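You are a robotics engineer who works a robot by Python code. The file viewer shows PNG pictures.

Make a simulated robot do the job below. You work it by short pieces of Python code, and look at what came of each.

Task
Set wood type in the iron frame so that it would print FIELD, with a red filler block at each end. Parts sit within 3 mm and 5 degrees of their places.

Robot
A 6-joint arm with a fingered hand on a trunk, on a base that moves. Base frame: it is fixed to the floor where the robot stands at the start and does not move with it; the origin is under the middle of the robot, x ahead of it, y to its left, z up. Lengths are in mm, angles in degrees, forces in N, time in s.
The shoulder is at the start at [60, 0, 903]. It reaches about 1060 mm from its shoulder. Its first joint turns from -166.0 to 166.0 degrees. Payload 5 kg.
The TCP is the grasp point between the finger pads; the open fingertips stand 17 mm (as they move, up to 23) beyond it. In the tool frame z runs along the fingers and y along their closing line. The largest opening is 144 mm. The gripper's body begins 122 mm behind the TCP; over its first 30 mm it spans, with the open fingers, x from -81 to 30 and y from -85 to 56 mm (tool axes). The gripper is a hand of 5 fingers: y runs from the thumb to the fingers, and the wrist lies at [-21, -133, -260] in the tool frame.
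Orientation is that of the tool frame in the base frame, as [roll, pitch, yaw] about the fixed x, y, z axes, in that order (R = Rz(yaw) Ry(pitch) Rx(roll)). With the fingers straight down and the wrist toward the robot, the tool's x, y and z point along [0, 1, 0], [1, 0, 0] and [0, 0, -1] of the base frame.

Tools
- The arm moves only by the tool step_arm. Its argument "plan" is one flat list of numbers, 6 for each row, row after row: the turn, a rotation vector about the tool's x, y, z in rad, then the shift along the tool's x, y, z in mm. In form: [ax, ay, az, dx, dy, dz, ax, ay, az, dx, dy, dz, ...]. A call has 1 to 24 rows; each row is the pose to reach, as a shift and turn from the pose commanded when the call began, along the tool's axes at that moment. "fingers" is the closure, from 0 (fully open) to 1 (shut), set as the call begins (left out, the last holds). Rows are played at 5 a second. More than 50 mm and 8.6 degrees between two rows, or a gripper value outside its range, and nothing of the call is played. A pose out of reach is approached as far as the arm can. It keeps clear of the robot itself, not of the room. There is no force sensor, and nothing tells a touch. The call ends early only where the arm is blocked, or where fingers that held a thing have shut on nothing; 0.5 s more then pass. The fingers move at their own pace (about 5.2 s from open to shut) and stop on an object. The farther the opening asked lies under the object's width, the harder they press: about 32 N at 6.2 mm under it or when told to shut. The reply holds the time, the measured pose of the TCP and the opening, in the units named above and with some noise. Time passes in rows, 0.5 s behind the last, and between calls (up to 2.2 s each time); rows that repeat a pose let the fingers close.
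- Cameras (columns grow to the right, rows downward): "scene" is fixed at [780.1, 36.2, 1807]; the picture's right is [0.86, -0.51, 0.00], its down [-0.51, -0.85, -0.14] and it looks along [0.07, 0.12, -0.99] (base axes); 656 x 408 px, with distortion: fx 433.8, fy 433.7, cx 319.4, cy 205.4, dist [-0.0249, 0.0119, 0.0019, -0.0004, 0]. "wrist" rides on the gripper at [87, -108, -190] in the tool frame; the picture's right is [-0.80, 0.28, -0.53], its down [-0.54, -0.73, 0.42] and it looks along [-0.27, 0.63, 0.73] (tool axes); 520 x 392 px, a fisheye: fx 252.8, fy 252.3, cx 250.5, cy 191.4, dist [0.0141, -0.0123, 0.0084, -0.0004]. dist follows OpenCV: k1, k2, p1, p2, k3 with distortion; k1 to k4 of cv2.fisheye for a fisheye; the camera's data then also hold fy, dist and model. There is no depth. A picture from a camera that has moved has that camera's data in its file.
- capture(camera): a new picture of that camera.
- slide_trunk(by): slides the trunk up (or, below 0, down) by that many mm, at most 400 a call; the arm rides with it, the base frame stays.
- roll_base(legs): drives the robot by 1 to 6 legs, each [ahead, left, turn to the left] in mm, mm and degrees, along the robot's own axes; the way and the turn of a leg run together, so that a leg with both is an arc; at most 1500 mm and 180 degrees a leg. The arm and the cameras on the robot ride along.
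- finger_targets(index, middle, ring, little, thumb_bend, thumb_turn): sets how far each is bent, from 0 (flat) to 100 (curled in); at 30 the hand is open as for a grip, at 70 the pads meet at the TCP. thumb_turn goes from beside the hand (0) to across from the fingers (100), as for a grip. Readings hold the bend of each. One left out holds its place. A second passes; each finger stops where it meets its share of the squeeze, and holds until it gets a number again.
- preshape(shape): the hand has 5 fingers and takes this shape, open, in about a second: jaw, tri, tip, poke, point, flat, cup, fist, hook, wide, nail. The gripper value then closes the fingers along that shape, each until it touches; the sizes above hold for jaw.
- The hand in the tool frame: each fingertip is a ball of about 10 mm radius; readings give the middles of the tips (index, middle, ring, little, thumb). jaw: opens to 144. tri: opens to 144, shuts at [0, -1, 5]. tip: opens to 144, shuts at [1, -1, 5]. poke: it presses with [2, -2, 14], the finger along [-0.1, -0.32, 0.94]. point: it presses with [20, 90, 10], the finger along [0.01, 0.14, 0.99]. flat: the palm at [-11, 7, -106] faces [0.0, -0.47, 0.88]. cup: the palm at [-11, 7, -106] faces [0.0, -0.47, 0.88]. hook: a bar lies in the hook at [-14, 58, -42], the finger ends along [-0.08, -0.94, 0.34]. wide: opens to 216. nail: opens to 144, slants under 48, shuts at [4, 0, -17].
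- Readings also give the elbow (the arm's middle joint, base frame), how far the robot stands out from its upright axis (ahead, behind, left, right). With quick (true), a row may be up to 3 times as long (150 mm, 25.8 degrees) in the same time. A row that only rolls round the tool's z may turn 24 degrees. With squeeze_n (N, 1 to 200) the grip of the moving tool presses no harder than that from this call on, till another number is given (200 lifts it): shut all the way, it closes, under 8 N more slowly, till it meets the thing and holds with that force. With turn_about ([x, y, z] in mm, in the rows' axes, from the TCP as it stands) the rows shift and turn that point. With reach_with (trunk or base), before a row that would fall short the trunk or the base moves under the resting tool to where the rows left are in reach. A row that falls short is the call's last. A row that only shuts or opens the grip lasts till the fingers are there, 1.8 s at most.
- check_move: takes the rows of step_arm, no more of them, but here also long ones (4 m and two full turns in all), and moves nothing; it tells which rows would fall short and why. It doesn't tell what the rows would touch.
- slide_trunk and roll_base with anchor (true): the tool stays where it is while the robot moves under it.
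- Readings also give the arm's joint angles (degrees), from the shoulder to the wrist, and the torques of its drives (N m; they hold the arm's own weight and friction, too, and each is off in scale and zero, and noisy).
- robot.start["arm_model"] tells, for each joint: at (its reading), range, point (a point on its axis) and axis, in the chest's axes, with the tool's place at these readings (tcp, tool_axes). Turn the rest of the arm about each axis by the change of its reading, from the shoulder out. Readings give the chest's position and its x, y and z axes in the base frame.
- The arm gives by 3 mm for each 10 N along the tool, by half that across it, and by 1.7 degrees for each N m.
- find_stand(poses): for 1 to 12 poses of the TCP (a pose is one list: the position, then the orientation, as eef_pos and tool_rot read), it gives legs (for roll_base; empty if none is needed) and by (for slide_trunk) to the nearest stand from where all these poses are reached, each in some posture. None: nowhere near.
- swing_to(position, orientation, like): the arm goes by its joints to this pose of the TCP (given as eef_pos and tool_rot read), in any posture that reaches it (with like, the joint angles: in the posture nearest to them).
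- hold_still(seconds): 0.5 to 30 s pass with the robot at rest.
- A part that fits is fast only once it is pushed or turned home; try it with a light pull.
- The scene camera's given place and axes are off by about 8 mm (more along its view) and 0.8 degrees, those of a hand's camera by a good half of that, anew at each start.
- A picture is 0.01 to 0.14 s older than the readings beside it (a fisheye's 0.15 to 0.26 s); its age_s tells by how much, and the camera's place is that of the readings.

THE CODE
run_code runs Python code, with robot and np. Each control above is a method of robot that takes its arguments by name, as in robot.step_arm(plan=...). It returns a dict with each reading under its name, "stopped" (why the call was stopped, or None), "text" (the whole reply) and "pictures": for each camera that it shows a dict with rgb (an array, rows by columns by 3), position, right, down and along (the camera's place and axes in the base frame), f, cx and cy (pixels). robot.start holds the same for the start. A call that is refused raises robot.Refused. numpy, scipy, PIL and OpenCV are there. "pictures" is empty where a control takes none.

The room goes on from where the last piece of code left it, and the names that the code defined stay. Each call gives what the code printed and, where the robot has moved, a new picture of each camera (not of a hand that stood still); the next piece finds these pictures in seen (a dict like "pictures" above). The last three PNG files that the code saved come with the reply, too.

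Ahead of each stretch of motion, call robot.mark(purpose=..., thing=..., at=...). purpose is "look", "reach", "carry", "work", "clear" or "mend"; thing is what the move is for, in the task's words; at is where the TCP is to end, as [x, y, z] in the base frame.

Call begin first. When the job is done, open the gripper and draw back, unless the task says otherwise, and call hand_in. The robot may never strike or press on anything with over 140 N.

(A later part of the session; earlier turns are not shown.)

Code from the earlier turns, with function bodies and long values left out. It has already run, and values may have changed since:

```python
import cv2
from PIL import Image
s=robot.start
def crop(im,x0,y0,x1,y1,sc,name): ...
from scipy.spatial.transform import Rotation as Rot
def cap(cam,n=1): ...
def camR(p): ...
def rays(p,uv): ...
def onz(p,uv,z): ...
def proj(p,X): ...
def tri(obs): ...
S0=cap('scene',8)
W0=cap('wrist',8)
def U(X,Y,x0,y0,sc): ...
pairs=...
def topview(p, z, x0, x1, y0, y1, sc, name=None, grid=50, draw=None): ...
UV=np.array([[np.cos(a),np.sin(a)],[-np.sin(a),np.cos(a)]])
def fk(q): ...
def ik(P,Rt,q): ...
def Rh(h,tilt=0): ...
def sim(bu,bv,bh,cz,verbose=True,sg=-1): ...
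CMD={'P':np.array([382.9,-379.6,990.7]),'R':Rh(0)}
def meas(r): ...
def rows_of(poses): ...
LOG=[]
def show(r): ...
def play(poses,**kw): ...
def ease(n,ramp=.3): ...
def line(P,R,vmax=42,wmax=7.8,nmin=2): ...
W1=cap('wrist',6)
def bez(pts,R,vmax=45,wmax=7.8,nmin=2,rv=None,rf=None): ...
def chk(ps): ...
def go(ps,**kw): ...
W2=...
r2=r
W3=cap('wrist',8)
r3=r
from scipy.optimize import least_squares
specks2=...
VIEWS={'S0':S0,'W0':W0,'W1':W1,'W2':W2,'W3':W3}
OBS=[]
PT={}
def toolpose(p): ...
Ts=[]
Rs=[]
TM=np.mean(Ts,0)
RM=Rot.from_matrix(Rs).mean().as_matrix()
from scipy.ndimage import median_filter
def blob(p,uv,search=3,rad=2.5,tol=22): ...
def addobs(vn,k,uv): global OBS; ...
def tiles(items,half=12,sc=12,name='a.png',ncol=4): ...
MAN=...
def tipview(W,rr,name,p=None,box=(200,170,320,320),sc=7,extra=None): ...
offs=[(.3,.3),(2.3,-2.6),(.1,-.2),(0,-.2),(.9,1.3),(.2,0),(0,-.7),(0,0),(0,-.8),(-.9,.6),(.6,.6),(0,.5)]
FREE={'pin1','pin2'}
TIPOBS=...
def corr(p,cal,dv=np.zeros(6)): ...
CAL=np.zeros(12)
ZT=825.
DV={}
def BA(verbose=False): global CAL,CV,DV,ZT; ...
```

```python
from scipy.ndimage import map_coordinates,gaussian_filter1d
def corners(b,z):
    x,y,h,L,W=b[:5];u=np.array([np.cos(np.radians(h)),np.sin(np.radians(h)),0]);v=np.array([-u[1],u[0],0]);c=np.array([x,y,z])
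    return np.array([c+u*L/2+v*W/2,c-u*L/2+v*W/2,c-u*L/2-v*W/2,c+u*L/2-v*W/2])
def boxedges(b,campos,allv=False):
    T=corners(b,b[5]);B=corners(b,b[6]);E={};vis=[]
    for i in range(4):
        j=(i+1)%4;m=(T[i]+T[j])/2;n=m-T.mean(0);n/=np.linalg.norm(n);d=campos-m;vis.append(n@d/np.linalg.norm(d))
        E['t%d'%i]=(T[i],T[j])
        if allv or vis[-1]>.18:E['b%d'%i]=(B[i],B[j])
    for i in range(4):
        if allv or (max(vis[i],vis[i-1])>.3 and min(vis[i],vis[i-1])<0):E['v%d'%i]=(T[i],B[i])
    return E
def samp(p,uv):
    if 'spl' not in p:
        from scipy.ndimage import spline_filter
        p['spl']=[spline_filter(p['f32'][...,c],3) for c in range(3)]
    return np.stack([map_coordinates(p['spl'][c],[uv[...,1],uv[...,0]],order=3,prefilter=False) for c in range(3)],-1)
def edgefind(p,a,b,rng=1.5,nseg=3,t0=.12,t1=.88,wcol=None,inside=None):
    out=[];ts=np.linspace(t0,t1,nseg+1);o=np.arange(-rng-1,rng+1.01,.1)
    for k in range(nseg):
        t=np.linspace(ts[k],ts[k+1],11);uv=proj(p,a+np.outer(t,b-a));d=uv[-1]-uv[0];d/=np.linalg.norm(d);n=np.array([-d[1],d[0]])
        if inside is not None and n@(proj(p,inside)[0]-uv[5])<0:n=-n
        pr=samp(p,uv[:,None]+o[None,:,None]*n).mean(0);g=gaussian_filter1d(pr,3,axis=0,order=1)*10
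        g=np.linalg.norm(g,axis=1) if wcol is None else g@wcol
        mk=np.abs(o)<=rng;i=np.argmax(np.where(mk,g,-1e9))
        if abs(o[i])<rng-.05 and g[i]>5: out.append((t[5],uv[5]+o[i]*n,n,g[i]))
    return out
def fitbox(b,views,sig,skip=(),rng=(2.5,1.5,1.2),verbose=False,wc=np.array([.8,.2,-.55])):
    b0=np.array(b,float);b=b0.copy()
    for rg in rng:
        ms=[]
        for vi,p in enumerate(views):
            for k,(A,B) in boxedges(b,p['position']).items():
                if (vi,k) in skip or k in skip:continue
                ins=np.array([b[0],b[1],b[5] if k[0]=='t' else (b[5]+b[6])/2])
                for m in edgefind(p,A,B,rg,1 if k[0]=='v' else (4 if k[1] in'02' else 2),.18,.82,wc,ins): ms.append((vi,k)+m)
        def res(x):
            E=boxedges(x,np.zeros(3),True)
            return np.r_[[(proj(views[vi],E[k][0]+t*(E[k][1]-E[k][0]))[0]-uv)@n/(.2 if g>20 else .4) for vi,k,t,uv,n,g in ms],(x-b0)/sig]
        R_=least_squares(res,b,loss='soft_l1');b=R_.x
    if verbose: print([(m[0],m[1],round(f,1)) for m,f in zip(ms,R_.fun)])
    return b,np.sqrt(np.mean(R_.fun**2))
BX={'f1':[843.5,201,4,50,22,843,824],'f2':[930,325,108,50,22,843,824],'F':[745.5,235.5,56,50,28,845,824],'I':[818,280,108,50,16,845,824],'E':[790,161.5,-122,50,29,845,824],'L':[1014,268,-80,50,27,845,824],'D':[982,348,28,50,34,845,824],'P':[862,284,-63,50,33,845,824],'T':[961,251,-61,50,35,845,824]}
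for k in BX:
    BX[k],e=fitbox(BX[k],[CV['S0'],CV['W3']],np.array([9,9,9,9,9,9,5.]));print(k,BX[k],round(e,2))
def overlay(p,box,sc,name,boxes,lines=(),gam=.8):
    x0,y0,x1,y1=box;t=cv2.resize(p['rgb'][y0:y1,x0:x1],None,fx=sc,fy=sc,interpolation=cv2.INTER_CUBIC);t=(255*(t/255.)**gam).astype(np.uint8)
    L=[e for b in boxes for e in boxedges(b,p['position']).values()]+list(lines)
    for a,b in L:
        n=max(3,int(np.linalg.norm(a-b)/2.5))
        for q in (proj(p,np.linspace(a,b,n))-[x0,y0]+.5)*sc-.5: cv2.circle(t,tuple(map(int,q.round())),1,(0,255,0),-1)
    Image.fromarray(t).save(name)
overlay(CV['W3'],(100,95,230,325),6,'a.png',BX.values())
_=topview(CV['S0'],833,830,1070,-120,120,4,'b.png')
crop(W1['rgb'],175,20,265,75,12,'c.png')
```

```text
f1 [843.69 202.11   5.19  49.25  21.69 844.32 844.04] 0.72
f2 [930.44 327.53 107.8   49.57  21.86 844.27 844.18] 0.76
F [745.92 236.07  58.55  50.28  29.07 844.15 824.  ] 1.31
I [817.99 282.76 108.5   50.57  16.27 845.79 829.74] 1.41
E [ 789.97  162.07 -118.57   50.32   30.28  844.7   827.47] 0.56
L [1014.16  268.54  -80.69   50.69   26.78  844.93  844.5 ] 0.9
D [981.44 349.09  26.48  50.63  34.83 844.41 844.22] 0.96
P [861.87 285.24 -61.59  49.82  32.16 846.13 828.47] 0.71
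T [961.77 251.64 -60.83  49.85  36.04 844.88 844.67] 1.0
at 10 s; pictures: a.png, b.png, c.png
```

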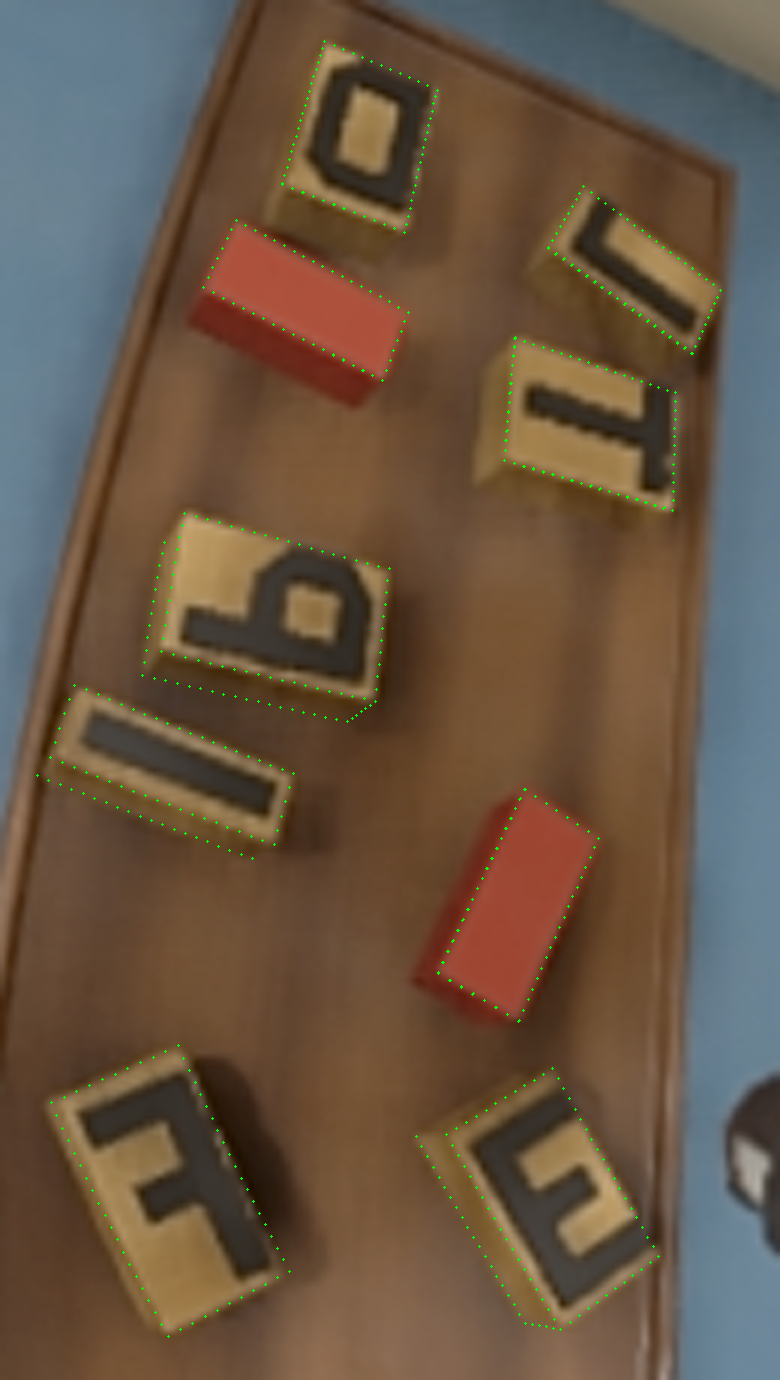

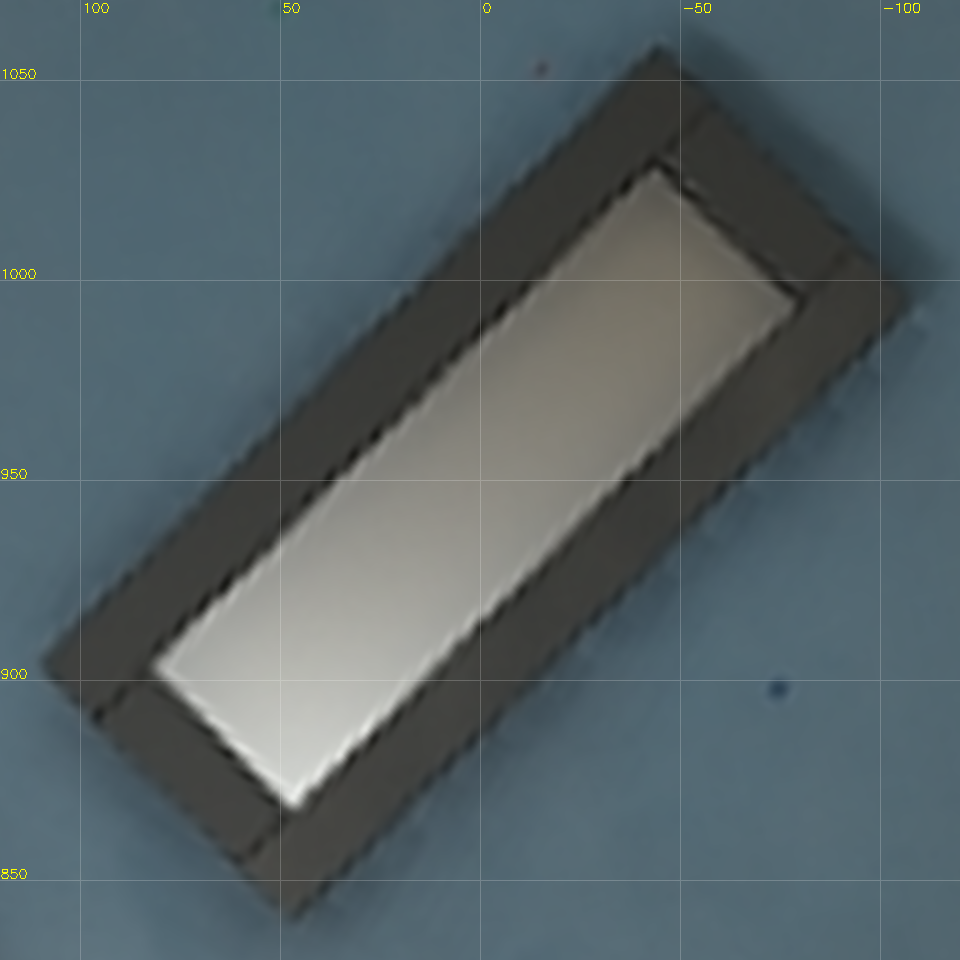

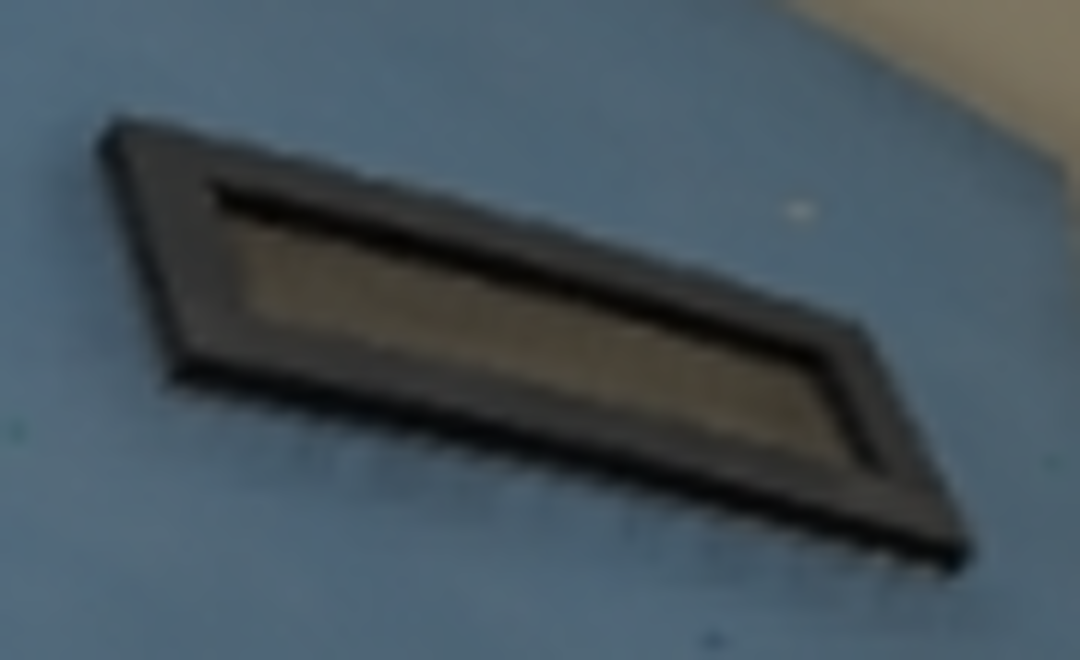

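```python
SK=[(0,a+str(i)) for a in 'bv' for i in range(4)]
for k in BX:
    b=BX[k].copy();b[6]=824.5
    BX[k],e=fitbox(b,[CV['S0'],CV['W3']],np.array([9,9,9,9,9,9,5.]),skip=SK+([a+str(i) for a in 'bv' for i in range(4)] if k[0]!='f' else []),rng=(1.5,1.2),wc=np.array([.8,.2,-.55]) if k[0]!='f' else np.array([.6,-.8,0]));print(k,BX[k],round(e,2))
# frame: x,y,h,inner across, inner along, ztop, zfloor, rail
FR=np.array([949.5,0.5,45,52,181,832,823,18.])
def fredges(f):
    E={};o=f.copy();o[3]+=2*f[7];o[4]+=2*f[7]
    for nm,b,z in(('it',f,f[5]),('ib',f,f[6]),('ot',o,f[5]),('ob',o,ZT)):
        C=corners(b,z)
        for i in range(4):E[nm+str(i)]=(C[i],C[(i+1)%4])
    return E
# edge 0 = left end, 1 = near rail, 2 = right end, 3 = far rail
def prof(p,f,axis,z,lo,hi,r0,r1):
    u=np.array([np.cos(np.radians(f[2])),np.sin(np.radians(f[2])),0]);v=np.array([u[1],-u[0],0]);c=np.array([f[0],f[1],z])
    a,b=(u,v) if axis=='u' else (v,u)
    t=np.arange(lo,hi,.25);w=np.arange(r0,r1,1.)
    X=c+t[:,None,None]*a+w[None,:,None]*b
    return t,samp(p,proj(p,X.reshape(-1,3)).reshape(len(t),len(w),2)).mean(1)
from scipy.signal import find_peaks
def peaks(t,pr,h=2):
    g=gaussian_filter1d(pr,1.5,axis=0,order=1)*4;n=np.linalg.norm(g,axis=1)
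    return [(float(t[i]),int(n[i]*np.sign(g[i].sum()))) for i in find_peaks(n,height=h)[0]]
for vn in('S0','W0','W1'):
    for r0,r1 in((-80,-20),(20,80)): print(vn,'across',r0,peaks(*prof(CV[vn],FR,'u',832,-70,60,r0,r1)))
    print(vn,'along',peaks(*prof(CV[vn],FR,'v',832,-135,125,-20,10)))
```

```text
f1 [843.71 201.89   5.06  53.06  25.76 841.98 833.15] 0.42
f2 [931.19 326.87 107.05  51.47  27.07 840.28 829.88] 0.78
F [746.04 236.06  57.76  50.18  28.76 844.74 824.5 ] 0.42
I [818.16 282.71 108.6   50.75  16.21 845.49 824.5 ] 0.38
E [ 789.91  161.97 -118.74   50.48   30.41  844.63  824.5 ] 0.25
L [1013.94  268.48  -80.32   50.76   26.92  845.1   824.5 ] 0.65
D [981.12 348.82  27.05  50.9   35.03 845.12 824.5 ] 0.58
P [861.92 285.23 -61.82  49.91  32.19 845.85 824.5 ] 0.46
T [961.51 251.52 -60.75  50.23  36.09 845.45 824.5 ] 0.65
S0 across -80 [(-55.75, -3), (-46.0, -16), (-43.0, 8), (-28.5, -12), (-25.0, 86), (-21.75, -13), (15.0, -2), (19.25, -2), (21.75, 8), (25.0, -71), (28.25, 16), (31.0, -2), (43.0, -4), (46.25, 19), (53.5, 2)]
S0 across 20 [(-55.75, -3), (-46.0, -14), (-43.0, 6), (-28.25, -7), (-25.0, 43), (-21.75, -6), (15.25, -2), (21.5, 4), (24.75, -42), (28.0, 12), (30.5, -2), (42.75, -3), (46.0, 19), (53.5, 2)]
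S0 along [(-119.75, -3), (-111.0, -10), (-93.75, -16), (-90.5, 99), (-87.0, -14), (78.0, -2), (81.25, -3), (83.75, 3), (87.0, -33), (90.25, 9), (92.75, -3), (107.5, -3), (110.5, 8), (121.25, 7)]
W0 across -80 [(-56.75, -10), (-41.0, 8), (-22.0, 2), (13.0, -8), (30.25, 8), (50.25, 9)]
W0 across 20 [(-58.25, -10), (-41.0, 7), (-20.5, 4), (13.25, -9), (30.25, 7), (50.75, 8)]
W0 along [(-130.0, -2), (-114.0, -16), (-108.5, 6), (-90.25, 2), (82.25, -11), (90.5, 6), (110.75, 11)]
W1 across -80 [(-55.25, -12), (-42.5, 10), (-22.75, 4), (15.25, -11), (29.0, 9), (48.75, 11)]
W1 across 20 [(-54.75, -14), (-42.75, 10), (-22.25, 4), (15.0, -10), (28.5, 8), (48.75, 10)]
W1 along [(-115.5, -14), (-109.0, 9), (-87.0, 3), (79.5, -8), (89.75, 7), (111.0, 10)]
at 10 s; pictures: none, as the robot has not moved
```

```python
NB=[a+str(i) for a in 'bv' for i in range(4)]
for k,b in(('f1',[843.7,202.1,5.2,49.3,21.7,844.3,824.5]),('f2',[930.4,327.5,107.8,49.5,21.8,844.3,824.5])):
    BX[k],e=fitbox(b,[CV['S0'],CV['W3']],np.array([9,9,9,9,9,9,5.]),skip=NB,rng=(1.5,1.2));print(BX[k])
CMD['P'],CMD['R']=meas(r3)
G=np.array([.2,-.6,5.5])
def tcp_for(xy,z,h,t):
    R=Rh(h,t);return np.r_[xy[0],xy[1],z]-R@G,R
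RD={}
def snap(r,n=6,scene=False):
    vn='W%d'%(1+max(int(v[1:]) for v in VIEWS if v[0]=='W'));W=cap('wrist',n)
    P1,R1=toolpose(W);P2,R2=meas(r)
    W['tp']=((P1+P2)/2,Rot.from_matrix([R1,R2]).mean().as_matrix());VIEWS[vn]=W;RD[vn]={k:v for k,v in r.items() if k!='pictures'};RD[vn]['cmd']=dict(CMD)
    c=corr(W,CAL);CV[vn]=c;got=[]
    for k,X in PT.items():
        if k in FREE or k[0]=='c':continue
        uv=proj(c,X)[0];b=blob(W,uv,3,3)
        if b is not None and np.linalg.norm(b[0]-uv)<3.2: addobs(vn,k,b[0]);got.append((k,np.round(b[0]-uv,1).tolist()))
    print(vn,got);return vn
P,R=tcp_for(BX['f1'][:2],839+32,BX['f1'][2],-10)
robot.mark(purpose='reach',thing='red filler block',at=list(P-[0,0,32]))
r=go(bez([P+[0,0,40]],R,vmax=25) if False else bez([P+[0,0,40],P],R,vmax=25),fingers=0.60)
vn=snap(r);BA()
overlay(CV[vn],(130,170,330,380),5,'a.png',BX.values())
```

```text
[843.7  202.12   5.41  49.29  21.68 844.26 824.5 ]
[930.37 327.42 107.91  49.64  21.95 844.47 824.5 ]
stopped None
time 11.6
eef_pos [843.9, 202.3, 875.3]
tool_rot [-180.0, 9.8, 95.2]
opening 57.3
bend [54.0, 93.0, 95.0, 96.0, 54.0, 100.0]
fingertips [[0.8, 39.2, 5.5], [-12.7, -5.8, -66.4], [-34.5, -10.7, -79.4], [-50.1, -10.9, -88.1], [-0.6, -39.8, 4.0]]
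joint angles [-45.8, 0.1, 0.0, 112.2, -55.6, 58.3, 43.1]
joint torques [-1.89, -22.14, -1.4, -17.04, -1.95, -1.78, 0.03]
chest position [344.8, -96.5, 902.4]
robot x, y, heading [346.3, -95.0, -0.3]
cmd [844.23 202.93 876.45] err [-0.33 -0.63 -1.15] [ 0.2   0.02 -0.21]
W4 [('dk1', [0.1, -0.4]), ('dk2', [0.1, 0.1]), ('bl', [0.2, -0.3])]
cal [ -0.26  -0.53   0.12  -1.16   0.31  -1.81   0.     0.18  -0.14  -1.67   7.83 -16.15] zt 820.69 
sd [0.09 0.08 0.09 0.84 1.23 1.48 0.21 0.22 0.11 4.21 3.26 2.14 1.46] cost 14.5 75
W3 [0.1 0.  0.1 0.1 0.1 0.1 0.1 0.1 0.1 0.1 0.1 0.1] [ 0.04 -0.02 -0.02  0.1   0.07  0.04]
W4 [0.1 0.1 0.1] [ 0.01  0.02  0.02 -0.17 -0.01 -0.01]
at 12 s; pictures: scene, wrist, a.png
```

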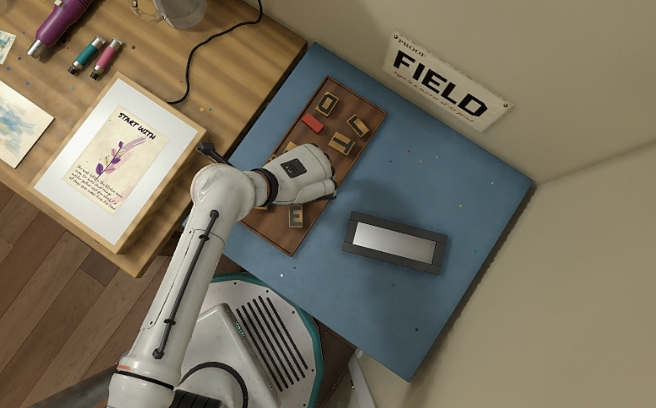

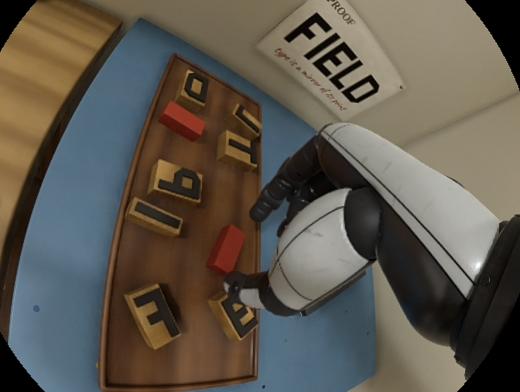

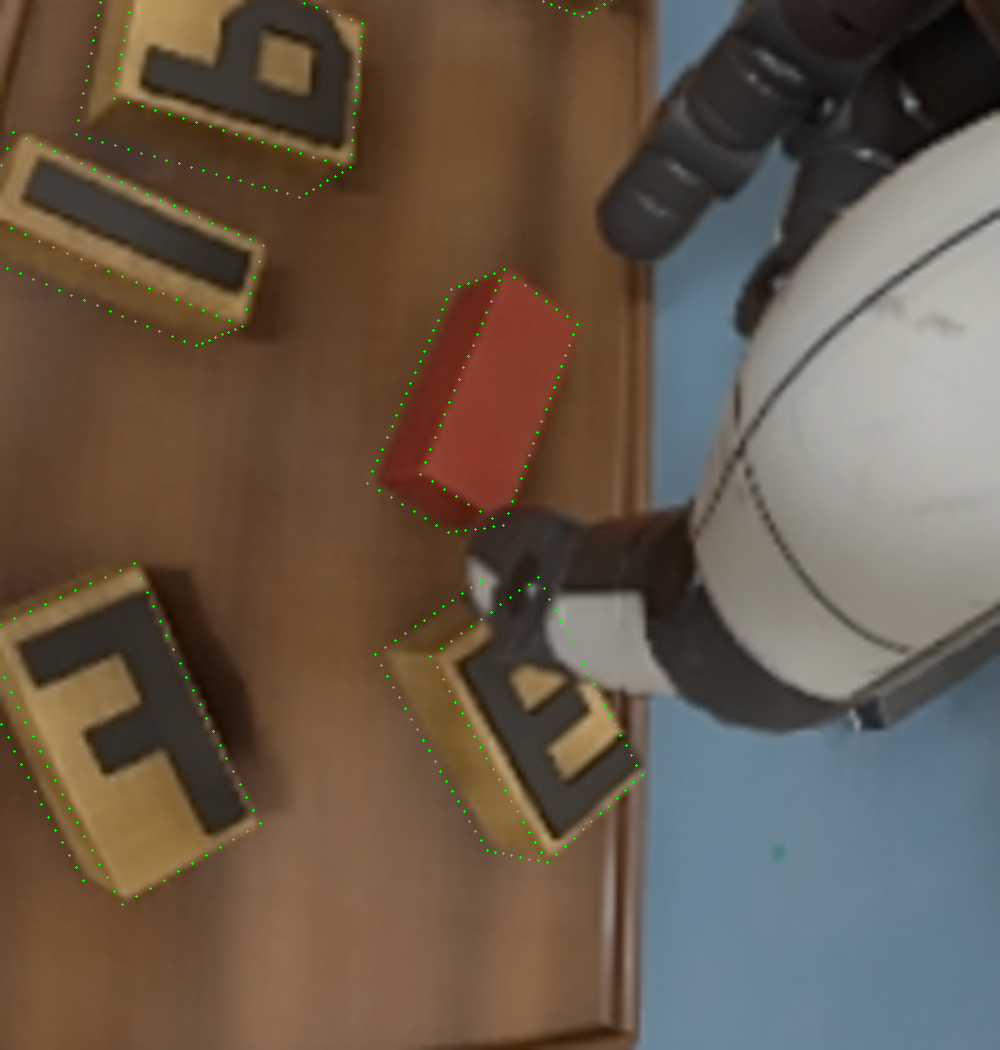

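```python
for k in BX:
    sk=NB+([(2,'t1'),(2,'t0')] if k=='E' else [])
    BX[k],e=fitbox(BX[k],[CV['S0'],CV['W3'],CV['W4']],np.array([9,9,9,9,9,9,5.]),skip=sk,rng=(1.5,1.2));print(k,BX[k],round(e,2))
overlay(CV['W4'],(195,215,260,285),14,'a.png',[],gam=.7)
overlay(CV['W4'],(150,60,270,180),9,'b.png',[],gam=.7)
overlay(CV['W4'],(115,150,215,250),10,'c.png',[],gam=.7)
```

```text
f1 [843.95 202.18   5.13  49.33  21.63 844.55 824.5 ] 0.32
f2 [930.62 327.17 107.97  49.73  21.88 844.62 824.5 ] 0.81
F [746.45 235.99  56.73  49.7   28.42 845.74 824.5 ] 0.72
I [818.29 282.91 107.89  51.2   16.04 846.09 824.5 ] 0.88
E [ 790.18  162.03 -118.8    50.63   30.05  845.03  824.5 ] 0.46
L [1014.04  268.2   -80.27   50.52   27.06  845.4   824.5 ] 0.66
D [981.39 348.47  27.2   51.03  34.55 845.35 824.5 ] 0.84
P [861.83 285.02 -62.25  49.62  31.74 846.77 824.5 ] 0.65
T [961.83 251.39 -61.01  50.1   36.11 845.32 824.5 ] 0.68
at 12 s; pictures: a.png, b.png, c.png
```

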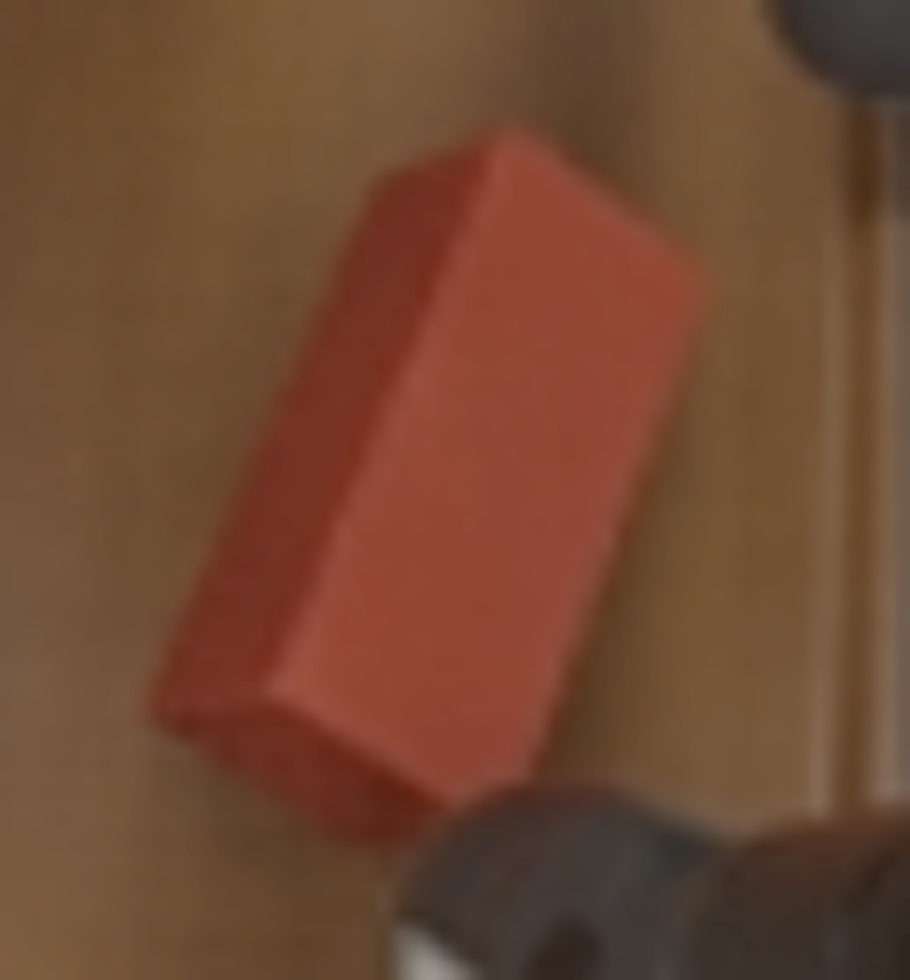

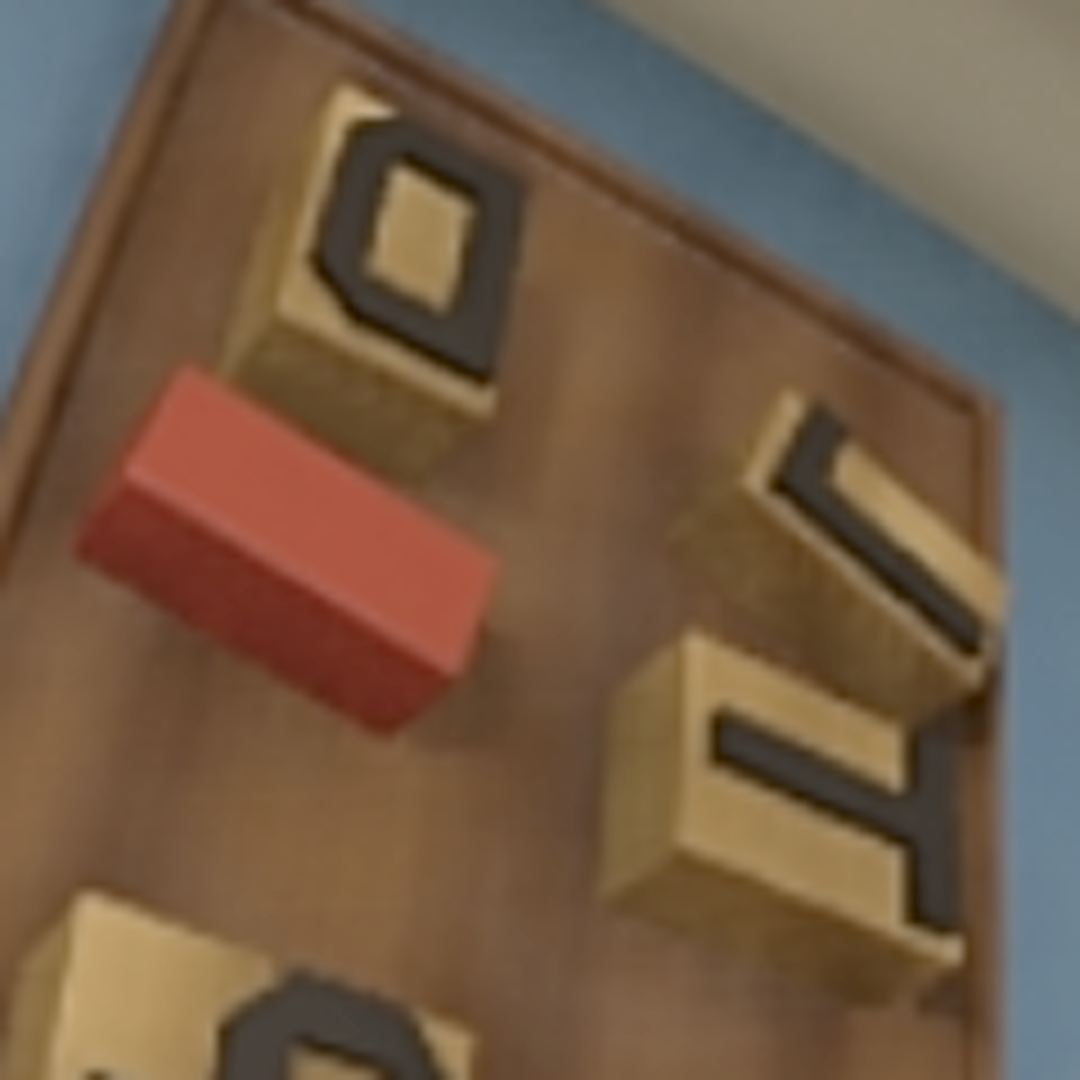

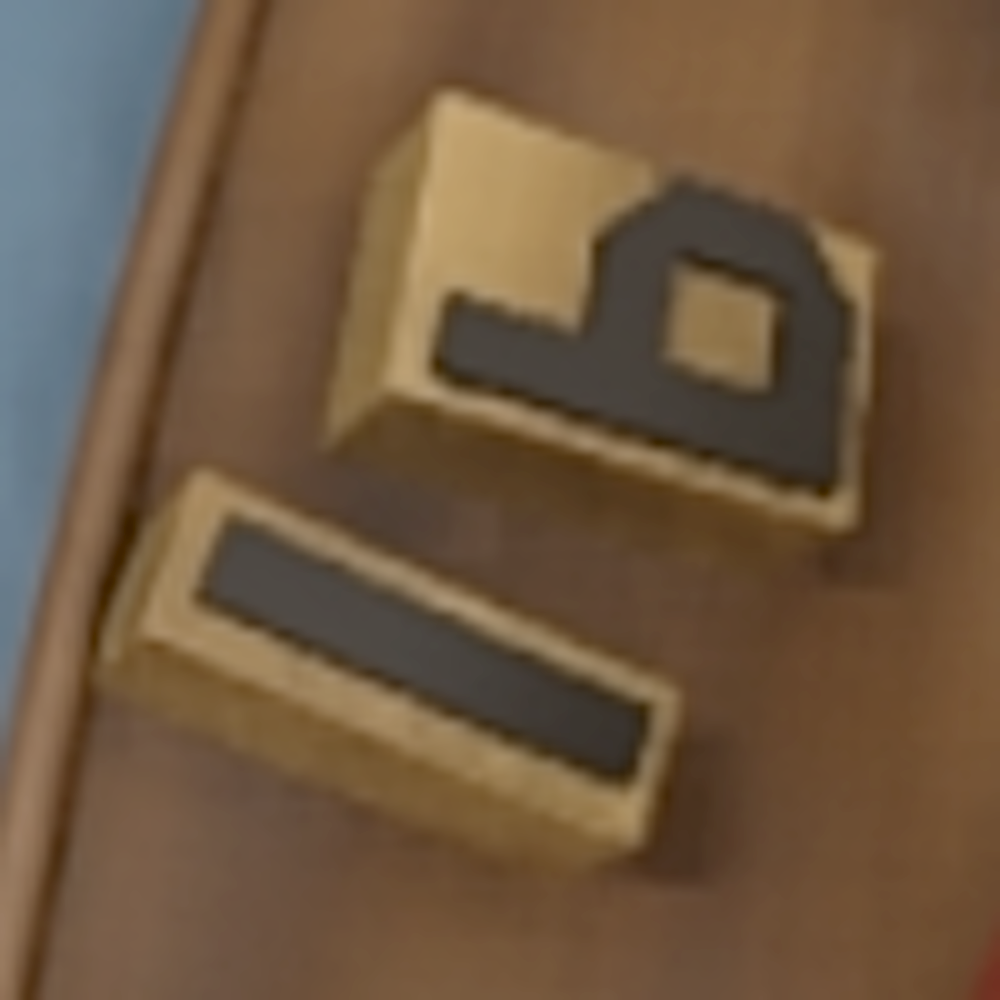

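```python
def resync(vn,g=.7):
    P,R=CV[vn]['tool'];CMD['P']=CMD['P']+g*(P-CMD['P']);CMD['R']=Rot.from_rotvec(g*Rot.from_matrix(R@CMD['R'].T).as_rotvec()).as_matrix()@CMD['R']
resync('W4')
G=np.array([.1,-.3,4.8])
P,R=tcp_for(BX['f1'][:2],839,BX['f1'][2]-.8,-10)
robot.mark(purpose='reach',thing='red filler block',at=list(P))
r=go(line(P,R,vmax=10))
vn=snap(r)
r=play([(P,R)]*2,fingers=1.0,squeeze_n=10)
vn=snap(r);BA()
overlay(CV['W5'],(190,180,310,320),7,'a.png',BX.values())
overlay(CV[vn],(190,180,310,320),7,'b.png',BX.values())
```

```text
stopped None
time 12.8
eef_pos [844.3, 201.7, 844.4]
tool_rot [-179.9, 9.8, 94.8]
opening 57.3
bend [54.0, 93.0, 95.0, 96.0, 54.0, 100.0]
fingertips [[0.8, 39.2, 5.5], [-12.7, -5.8, -66.4], [-34.5, -10.7, -79.4], [-50.1, -10.9, -88.1], [-0.6, -39.8, 4.0]]
joint angles [-45.9, 2.0, 0.0, 114.8, -57.2, 54.9, 48.3]
joint torques [-0.91, -23.15, -1.42, -16.31, -1.78, -1.54, 0.03]
chest position [344.9, -96.5, 902.4]
robot x, y, heading [346.3, -95.0, -0.3]
cmd [844.19 202.93 843.74] err [ 0.11 -1.23  0.66] [0.19 0.11 0.45]
W5 [('dk2', [-0.3, -0.2]), ('bl', [-0.3, -0.2])]
stopped None
time 14.3
eef_pos [844.4, 201.8, 844.6]
tool_rot [-179.9, 9.7, 94.8]
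opening 44.5
bend [57.0, 98.0, 100.0, 100.0, 58.0, 100.0]
fingertips [[0.1, 31.7, 6.0], [-12.6, -5.3, -78.4], [-34.7, -10.3, -88.1], [-52.0, -10.5, -95.2], [0.2, -34.2, 4.1]]
joint angles [-45.9, 2.0, 0.0, 114.7, -57.2, 54.9, 48.3]
joint torques [-1.46, -22.83, -1.43, -16.68, -1.72, -1.41, 0.01]
chest position [344.9, -96.5, 902.4]
robot x, y, heading [346.3, -95.0, -0.3]
cmd [844.19 202.93 843.74] err [ 0.21 -1.13  0.86] [0.29 0.12 0.45]
W6 [('dk2', [-0.1, -0.5]), ('bl', [-0.1, -0.6])]
cal [ -0.26  -0.51   0.12  -1.08   0.29  -1.77   0.01   0.18  -0.15  -1.54   7.74 -15.85] zt 820.47 
sd [0.09 0.08 0.08 0.84 1.23 1.48 0.21 0.22 0.11 4.21 3.25 2.11 1.43] cost 15.3 83
W5 [0.  0.1] [-0.03 -0.01 -0.    0.01 -0.05  0.13]
W6 [0.  0.1] [ 0.    0.   -0.06 -0.25 -0.11  0.01]
at 14 s; pictures: scene, wrist, a.png, b.png
```

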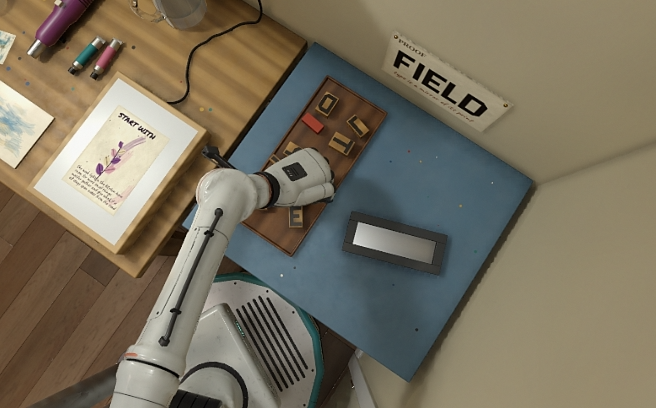

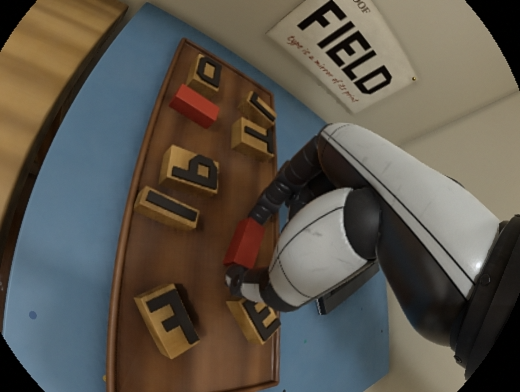

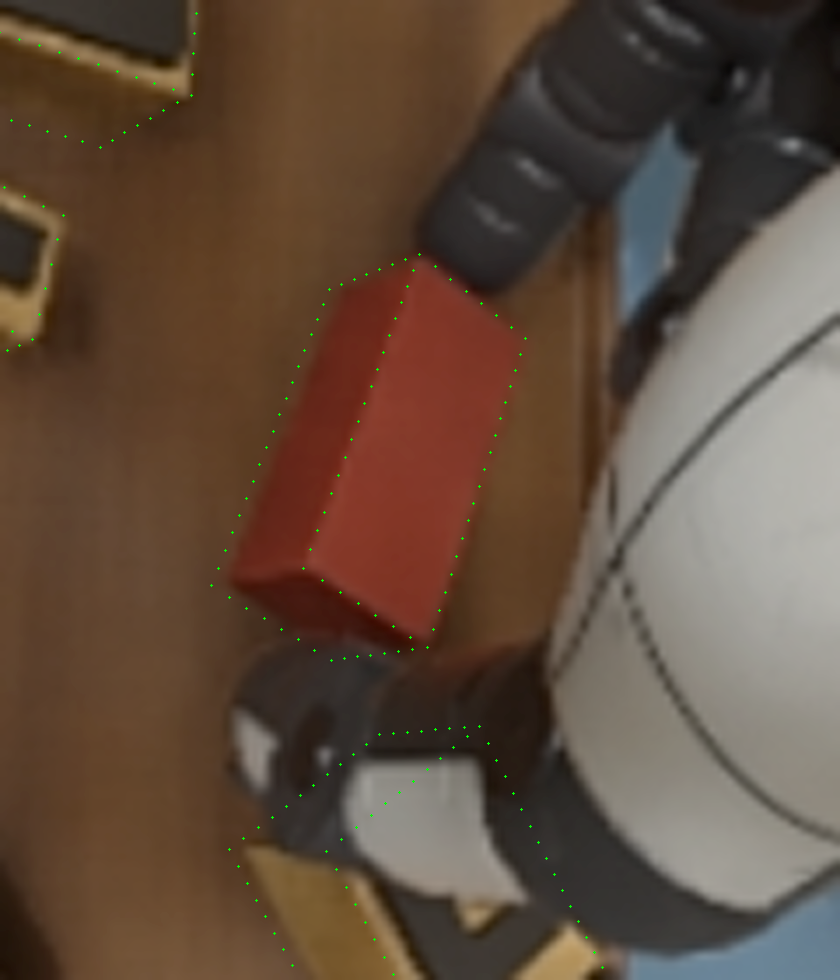

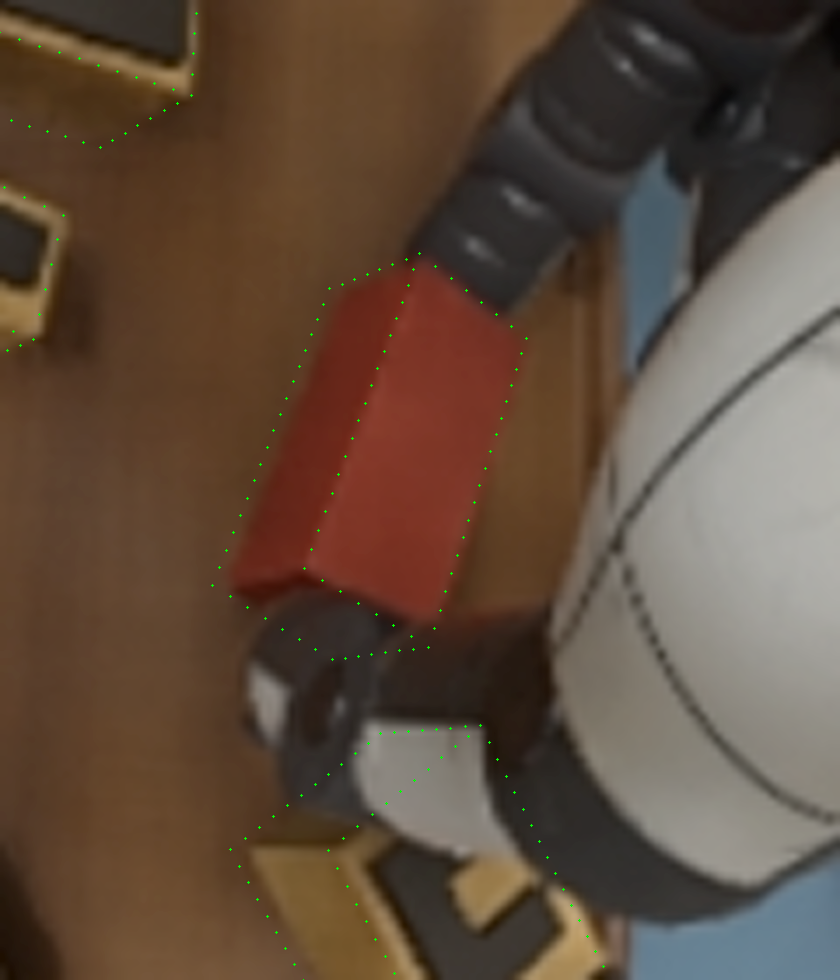

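```python
FR=np.array([949.5,0.5,45,51,179.5,834,826,20.])
def fax(): 
    u=np.array([np.cos(np.radians(FR[2])),np.sin(np.radians(FR[2])),0]);return u,np.array([u[1],-u[0],0])
u_,v_=fax();FR[:2]+=(.25*u_-1.0*v_)[:2]
def fpos(a,c,z): u,v=fax();return np.array([FR[0],FR[1],z])+a*v+c*u
def fco(X): u,v=fax();d=np.array([X[0]-FR[0],X[1]-FR[1],0]);return np.array([d@v,d@u])
def Rz(h): return Rot.from_euler('z',h,degrees=True).as_matrix()
def hold_from(b,vn):
    P,R=CV[vn]['tool'];return R.T@(np.array([b[0],b[1],b[5]])-P),R.T@Rz(b[2])   # top centre, axes in tool frame
def tool_for(H,X,h):
    R=Rz(h)@H[1].T;return np.array(X)-R@H[0],R
def arc(P,R,top,dh=None,vmax=40,wmax=7.8,up=None,r0=.08,r1=.95,via=None):
    # rises straight, turns on the way, comes down straight
    from math import comb
    A=CMD['P'];P=np.array(P,float)
    pts=[A,np.r_[A[:2],top],np.r_[A[:2],top]]+([np.array(v,float) for v in via] if via else [])+[np.r_[P[:2],top],np.r_[P[:2],top],P]
    pts=np.array(pts);k=len(pts)-1;t=np.linspace(0,1,600)
    C=sum(comb(k,i)*(t**i*(1-t)**(k-i))[:,None]*pts[i] for i in range(k+1))
    L=np.r_[0,np.cumsum(np.linalg.norm(np.diff(C,axis=0),axis=1))];f=L/L[-1]
    x=np.clip((f-r0)/(r1-r0),0,1);w=np.interp(x,np.linspace(0,1,101),np.r_[0,ease(100,.15)])
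    D=R@CMD['R'].T;y=np.degrees(np.arctan2(D[1,0]-D[0,1],D[0,0]+D[1,1]))
    if dh is not None: y+=360*round((dh-y)/360)
    rest=Rot.from_matrix((Rz(y)@CMD['R']).T@R).as_rotvec();an=np.hypot(y,np.degrees(np.linalg.norm(rest)))
    vl=np.minimum(vmax,np.sqrt(36+2*11*np.minimum(L,L[-1]-L)))
    dt=np.maximum(np.diff(L)/vl[1:],np.diff(w)*an/wmax);T=np.r_[0,np.cumsum(dt)];n=int(np.ceil(T[-1]))
    out=[]
    for tt in np.linspace(0,T[-1],n+1)[1:]:
        ww=np.interp(tt,T,w);out.append((np.array([np.interp(tt,T,C[:,j]) for j in range(3)]),Rz(y*ww)@CMD['R']@Rot.from_rotvec(rest*ww).as_matrix()))
    return out
BX['f1'],e=fitbox(BX['f1'],[CV['S0'],CV['W3'],CV['W4'],CV['W5']],np.array([9,9,9,9,9,9,5.]),skip=NB,rng=(1.5,1.2));print(BX['f1'],e)
resync('W6');H=hold_from(BX['f1'],'W6');H=(H[0]+[0,-.8,0],H[1]);print(H)
P,R=tool_for(H,fpos(76.5,0,834+20+7),FR[2])
ps=arc(P,R,905);print(len(ps),[np.round(p[0]) for p in ps])
robot.mark(purpose='carry',thing='red filler block',at=list(P-[0,0,12]))
r=go(ps);vn=snap(r);BA()
overlay(CV[vn],(120,160,330,370),5,'a.png',[],[e for k,e in fredges(FR).items() if k[:2]!='ob'])
```

```text
[844.15 202.24   5.27  49.36  21.63 844.49 824.5 ] 0.34039562321797123
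(array([ 0.52, -1.05,  0.41]), array([[ 0.01,  0.99, -0.17],
       [ 1.  , -0.01, -0.  ],
       [-0.  , -0.17, -0.99]]))
12 [array([844., 202., 856.]), array([848., 197., 876.]), array([862., 175., 891.]), array([881., 143., 898.]), array([902., 111., 901.]), array([922.,  79., 902.]), array([942.,  46., 902.]), array([963.,  14., 900.]), array([983., -18., 896.]), array([998., -43., 888.]), array([1004.,  -52.,  872.]), array([1004.,  -52.,  861.])]
stopped None
time 17.3
eef_pos [1005.6, -54.4, 862.0]
tool_rot [-180.0, 10.1, 134.0]
opening 44.3
bend [57.0, 100.0, 100.0, 100.0, 58.0, 100.0]
fingertips [[0.1, 31.7, 6.0], [-12.5, -2.6, -82.9], [-36.3, -5.6, -93.2], [-52.2, -8.3, -99.9], [0.2, -34.2, 4.1]]
joint angles [3.4, 9.1, 0.0, 103.6, 21.6, 45.8, -84.0]
joint torques [-2.05, -27.4, -1.45, -16.97, 1.29, -1.18, 0.05]
chest position [346.0, -95.7, 901.8]
robot x, y, heading [346.3, -95.0, -0.3]
cmd [1004.12  -52.3   861.49] err [ 1.48 -2.1   0.51] [-0.23 -0.26 -0.5 ]
W7 [('bl', [1.5, 1.7]), ('red2', [0.6, 1.3]), ('yel2', [0.4, 0.7]), ('wh3', [0.6, 1.1]), ('bl2', [0.8, 1.3]), ('grn2', [0.8, 1.5])]
cal [ -0.24  -0.48   0.13  -1.43   1.09  -0.78   0.01   0.23  -0.15  -0.91   7.04 -15.6 ] zt 819.23 
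sd [0.08 0.07 0.07 0.71 0.84 1.09 0.21 0.21 0.1  4.06 3.14 1.91 0.95] cost 18.1 95
W6 [0.  0.1] [ 0.    0.   -0.04 -0.17 -0.08  0.  ]
W7 [0.1 0.1 0.2 0.  0.1 0.1] [ 0.02 -0.   -0.   -0.32  0.26  0.01]
at 17 s; pictures: scene, wrist, a.png
```

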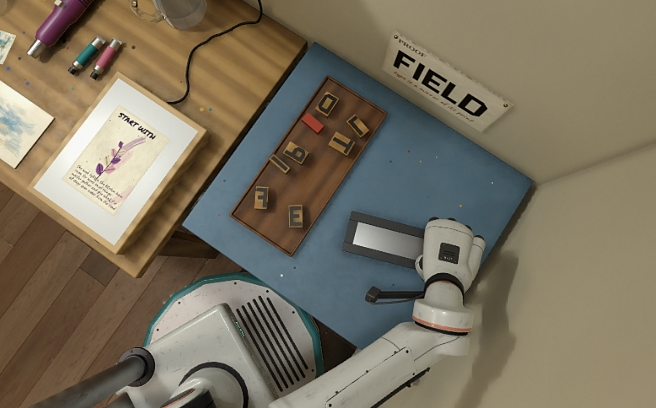

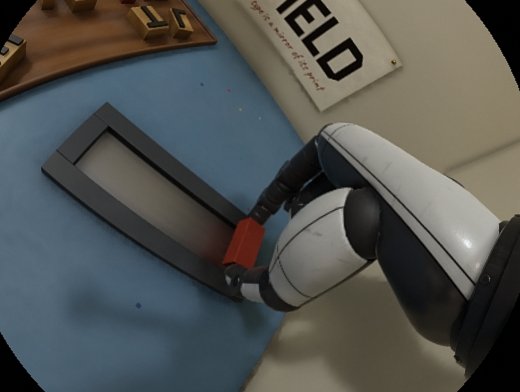

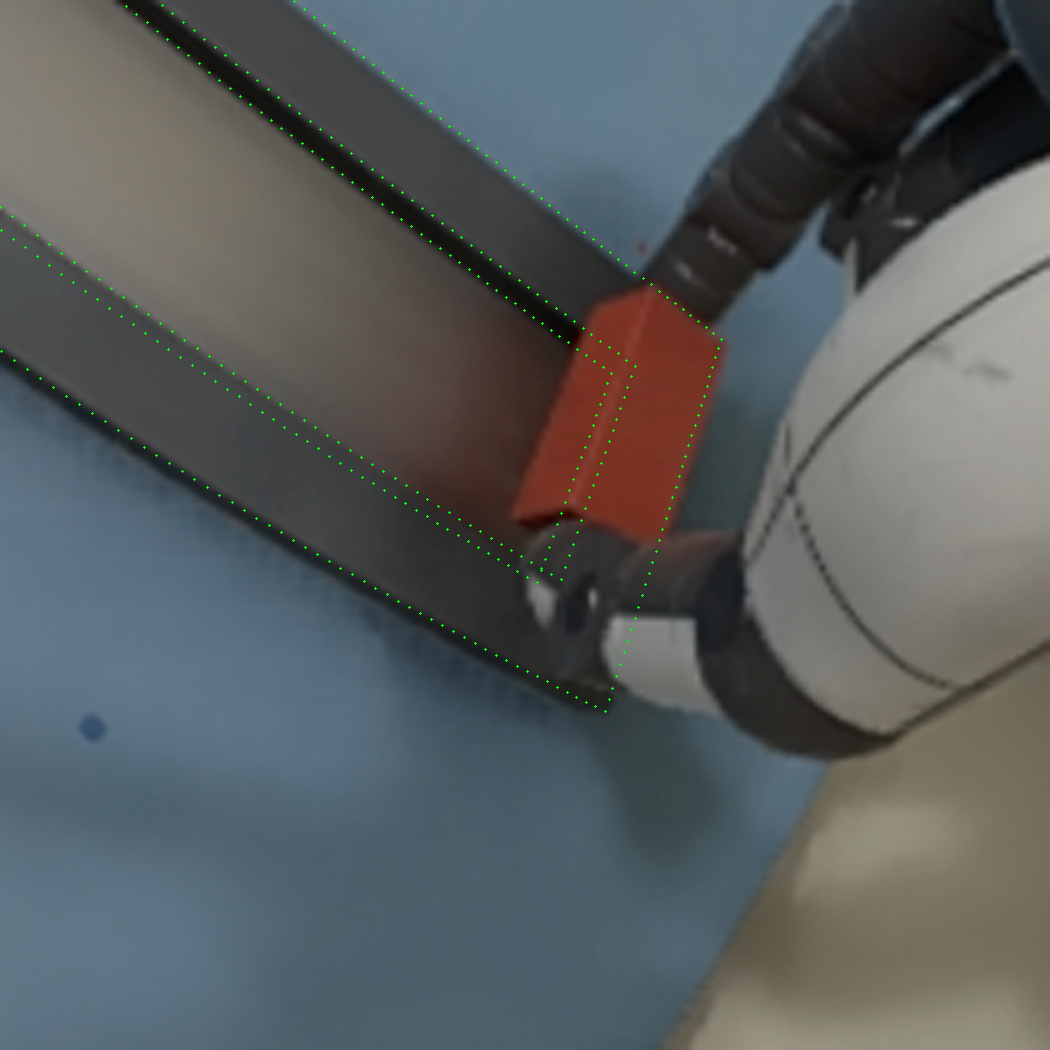

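```python
b7=blob(VIEWS['W7'],U(642,247,120,160,5),1,2,tol=200);print(b7)
tiles([(VIEWS[v],proj(CV[v],PT['pin2'])[0],v) for v in('W4','W5','W6','W7')]+[(VIEWS['W4'],proj(CV['W4'],PT['c4'])[0],'c4'),(VIEWS['W4'],proj(CV['W4'],PT['c2'])[0],'c2'),(VIEWS['W5'],proj(CV['W5'],PT['c2'])[0],'c2'),(VIEWS['W5'],proj(CV['W5'],PT['blue'])[0],'blue')],name='b.png')
for vn_ in('W7',):
    for r0,r1 in((-80,-40),(-40,0),(0,30),(30,55)): print(vn_,'across',r0,peaks(*prof(CV[vn_],FR,'u',832.5,-60,60,r0,r1)))
    print(vn_,'along',peaks(*prof(CV[vn_],FR,'v',832.5,-135,-60,-20,10)))
for vn_ in('S0','W0','W1'):
    for r0,r1 in((-80,-20),(20,80)): print(vn_,'across',r0,peaks(*prof(CV[vn_],FR,'u',832.5,-70,60,r0,r1),h=3))
    print(vn_,'along',peaks(*prof(CV[vn_],FR,'v',832.5,-135,125,-20,10),h=3))
print('W3',peaks(*prof(CV['W3'],FR,'v',832.5,-135,-70,0,20),h=3))
overlay(CV['W7'],(30,90,190,260),7,'a.png',[],gam=.6)
```

```text
(array([247.82, 208.93]), np.float32(16.8484))
W7 across -80 [(-58.25, -2), (-56.0, -3), (-51.5, -9), (-47.25, -39), (-44.25, 51), (-42.75, -3), (-26.5, -5), (-25.0, 54), (-21.0, 2), (6.25, -2), (8.0, -2), (15.25, -5), (20.75, -55), (23.0, 2), (26.25, 48), (28.25, -5), (45.75, 36)]
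W7 across -40 [(-59.25, -2), (-52.0, -8), (-47.25, -39), (-44.5, 43), (-42.75, -2), (-26.75, -3), (-25.0, 47), (-21.0, 3), (7.0, -2), (15.0, -5), (20.75, -52), (26.25, 39), (28.5, -4), (45.75, 37)]
W7 across 0 [(-57.0, -2), (-52.5, -8), (-47.25, -38), (-44.5, 33), (-42.5, -2), (-26.75, -3), (-25.0, 25), (-20.0, 3), (6.75, -2), (14.5, -3), (20.75, -41), (26.25, 33), (28.75, -2), (45.75, 35)]
W7 across 30 [(-58.25, -3), (-53.25, -6), (-47.5, -34), (-44.5, 27), (-26.75, -2), (-25.0, 11), (-20.25, 2), (7.5, -2), (13.75, -2), (15.5, -2), (20.75, -27), (26.25, 28), (45.75, 35)]
W7 along [(-114.25, -2), (-112.75, -2), (-110.5, -3), (-109.5, -3), (-106.25, -29), (-87.0, -51), (-84.5, 55), (-80.75, 8), (-76.0, 5), (-70.25, 2)]
S0 across -80 [(-55.5, -3), (-45.75, -17), (-42.75, 8), (-28.25, -12), (-24.75, 88), (-21.5, -13), (22.0, 8), (25.5, -71), (28.75, 16), (43.25, -4), (46.5, 19)]
S0 across 20 [(-55.25, -3), (-46.0, -14), (-43.0, 6), (-28.0, -6), (-24.75, 43), (-21.5, -6), (21.75, 4), (25.0, -41), (28.25, 12), (43.0, -3), (46.25, 20)]
S0 along [(-116.75, -3), (-108.0, -10), (-90.75, -16), (-87.5, 99), (-84.0, -14), (84.25, -3), (87.0, 3), (90.25, -34), (93.25, 9), (96.0, -3), (110.5, -3), (113.5, 8), (124.0, 6)]
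W0 across -80 [(-60.0, -10), (-44.25, 8), (9.5, -8), (26.75, 8), (46.75, 9)]
W0 across 20 [(-61.0, -10), (-44.0, 7), (-23.75, 4), (10.0, -9), (26.75, 7), (47.0, 8)]
W0 along [(-111.75, -16), (-106.25, 6), (84.0, -10), (92.25, 6), (112.25, 11)]
W1 across -80 [(-57.75, -12), (-44.75, 10), (-25.0, 4), (12.5, -11), (26.25, 9), (46.25, 11)]
W1 across 20 [(-57.0, -14), (-45.0, 10), (-24.5, 4), (12.5, -10), (26.0, 8), (46.25, 10)]
W1 along [(-114.0, -14), (-107.5, 9), (-85.25, 3), (80.5, -8), (90.75, 7), (112.0, 9)]
W3 [(-122.0, 3), (-119.5, -4), (-116.5, 36), (-112.75, -62), (-108.25, 21), (-104.0, -4), (-87.5, 19)]
at 17 s; pictures: b.png, a.png
```

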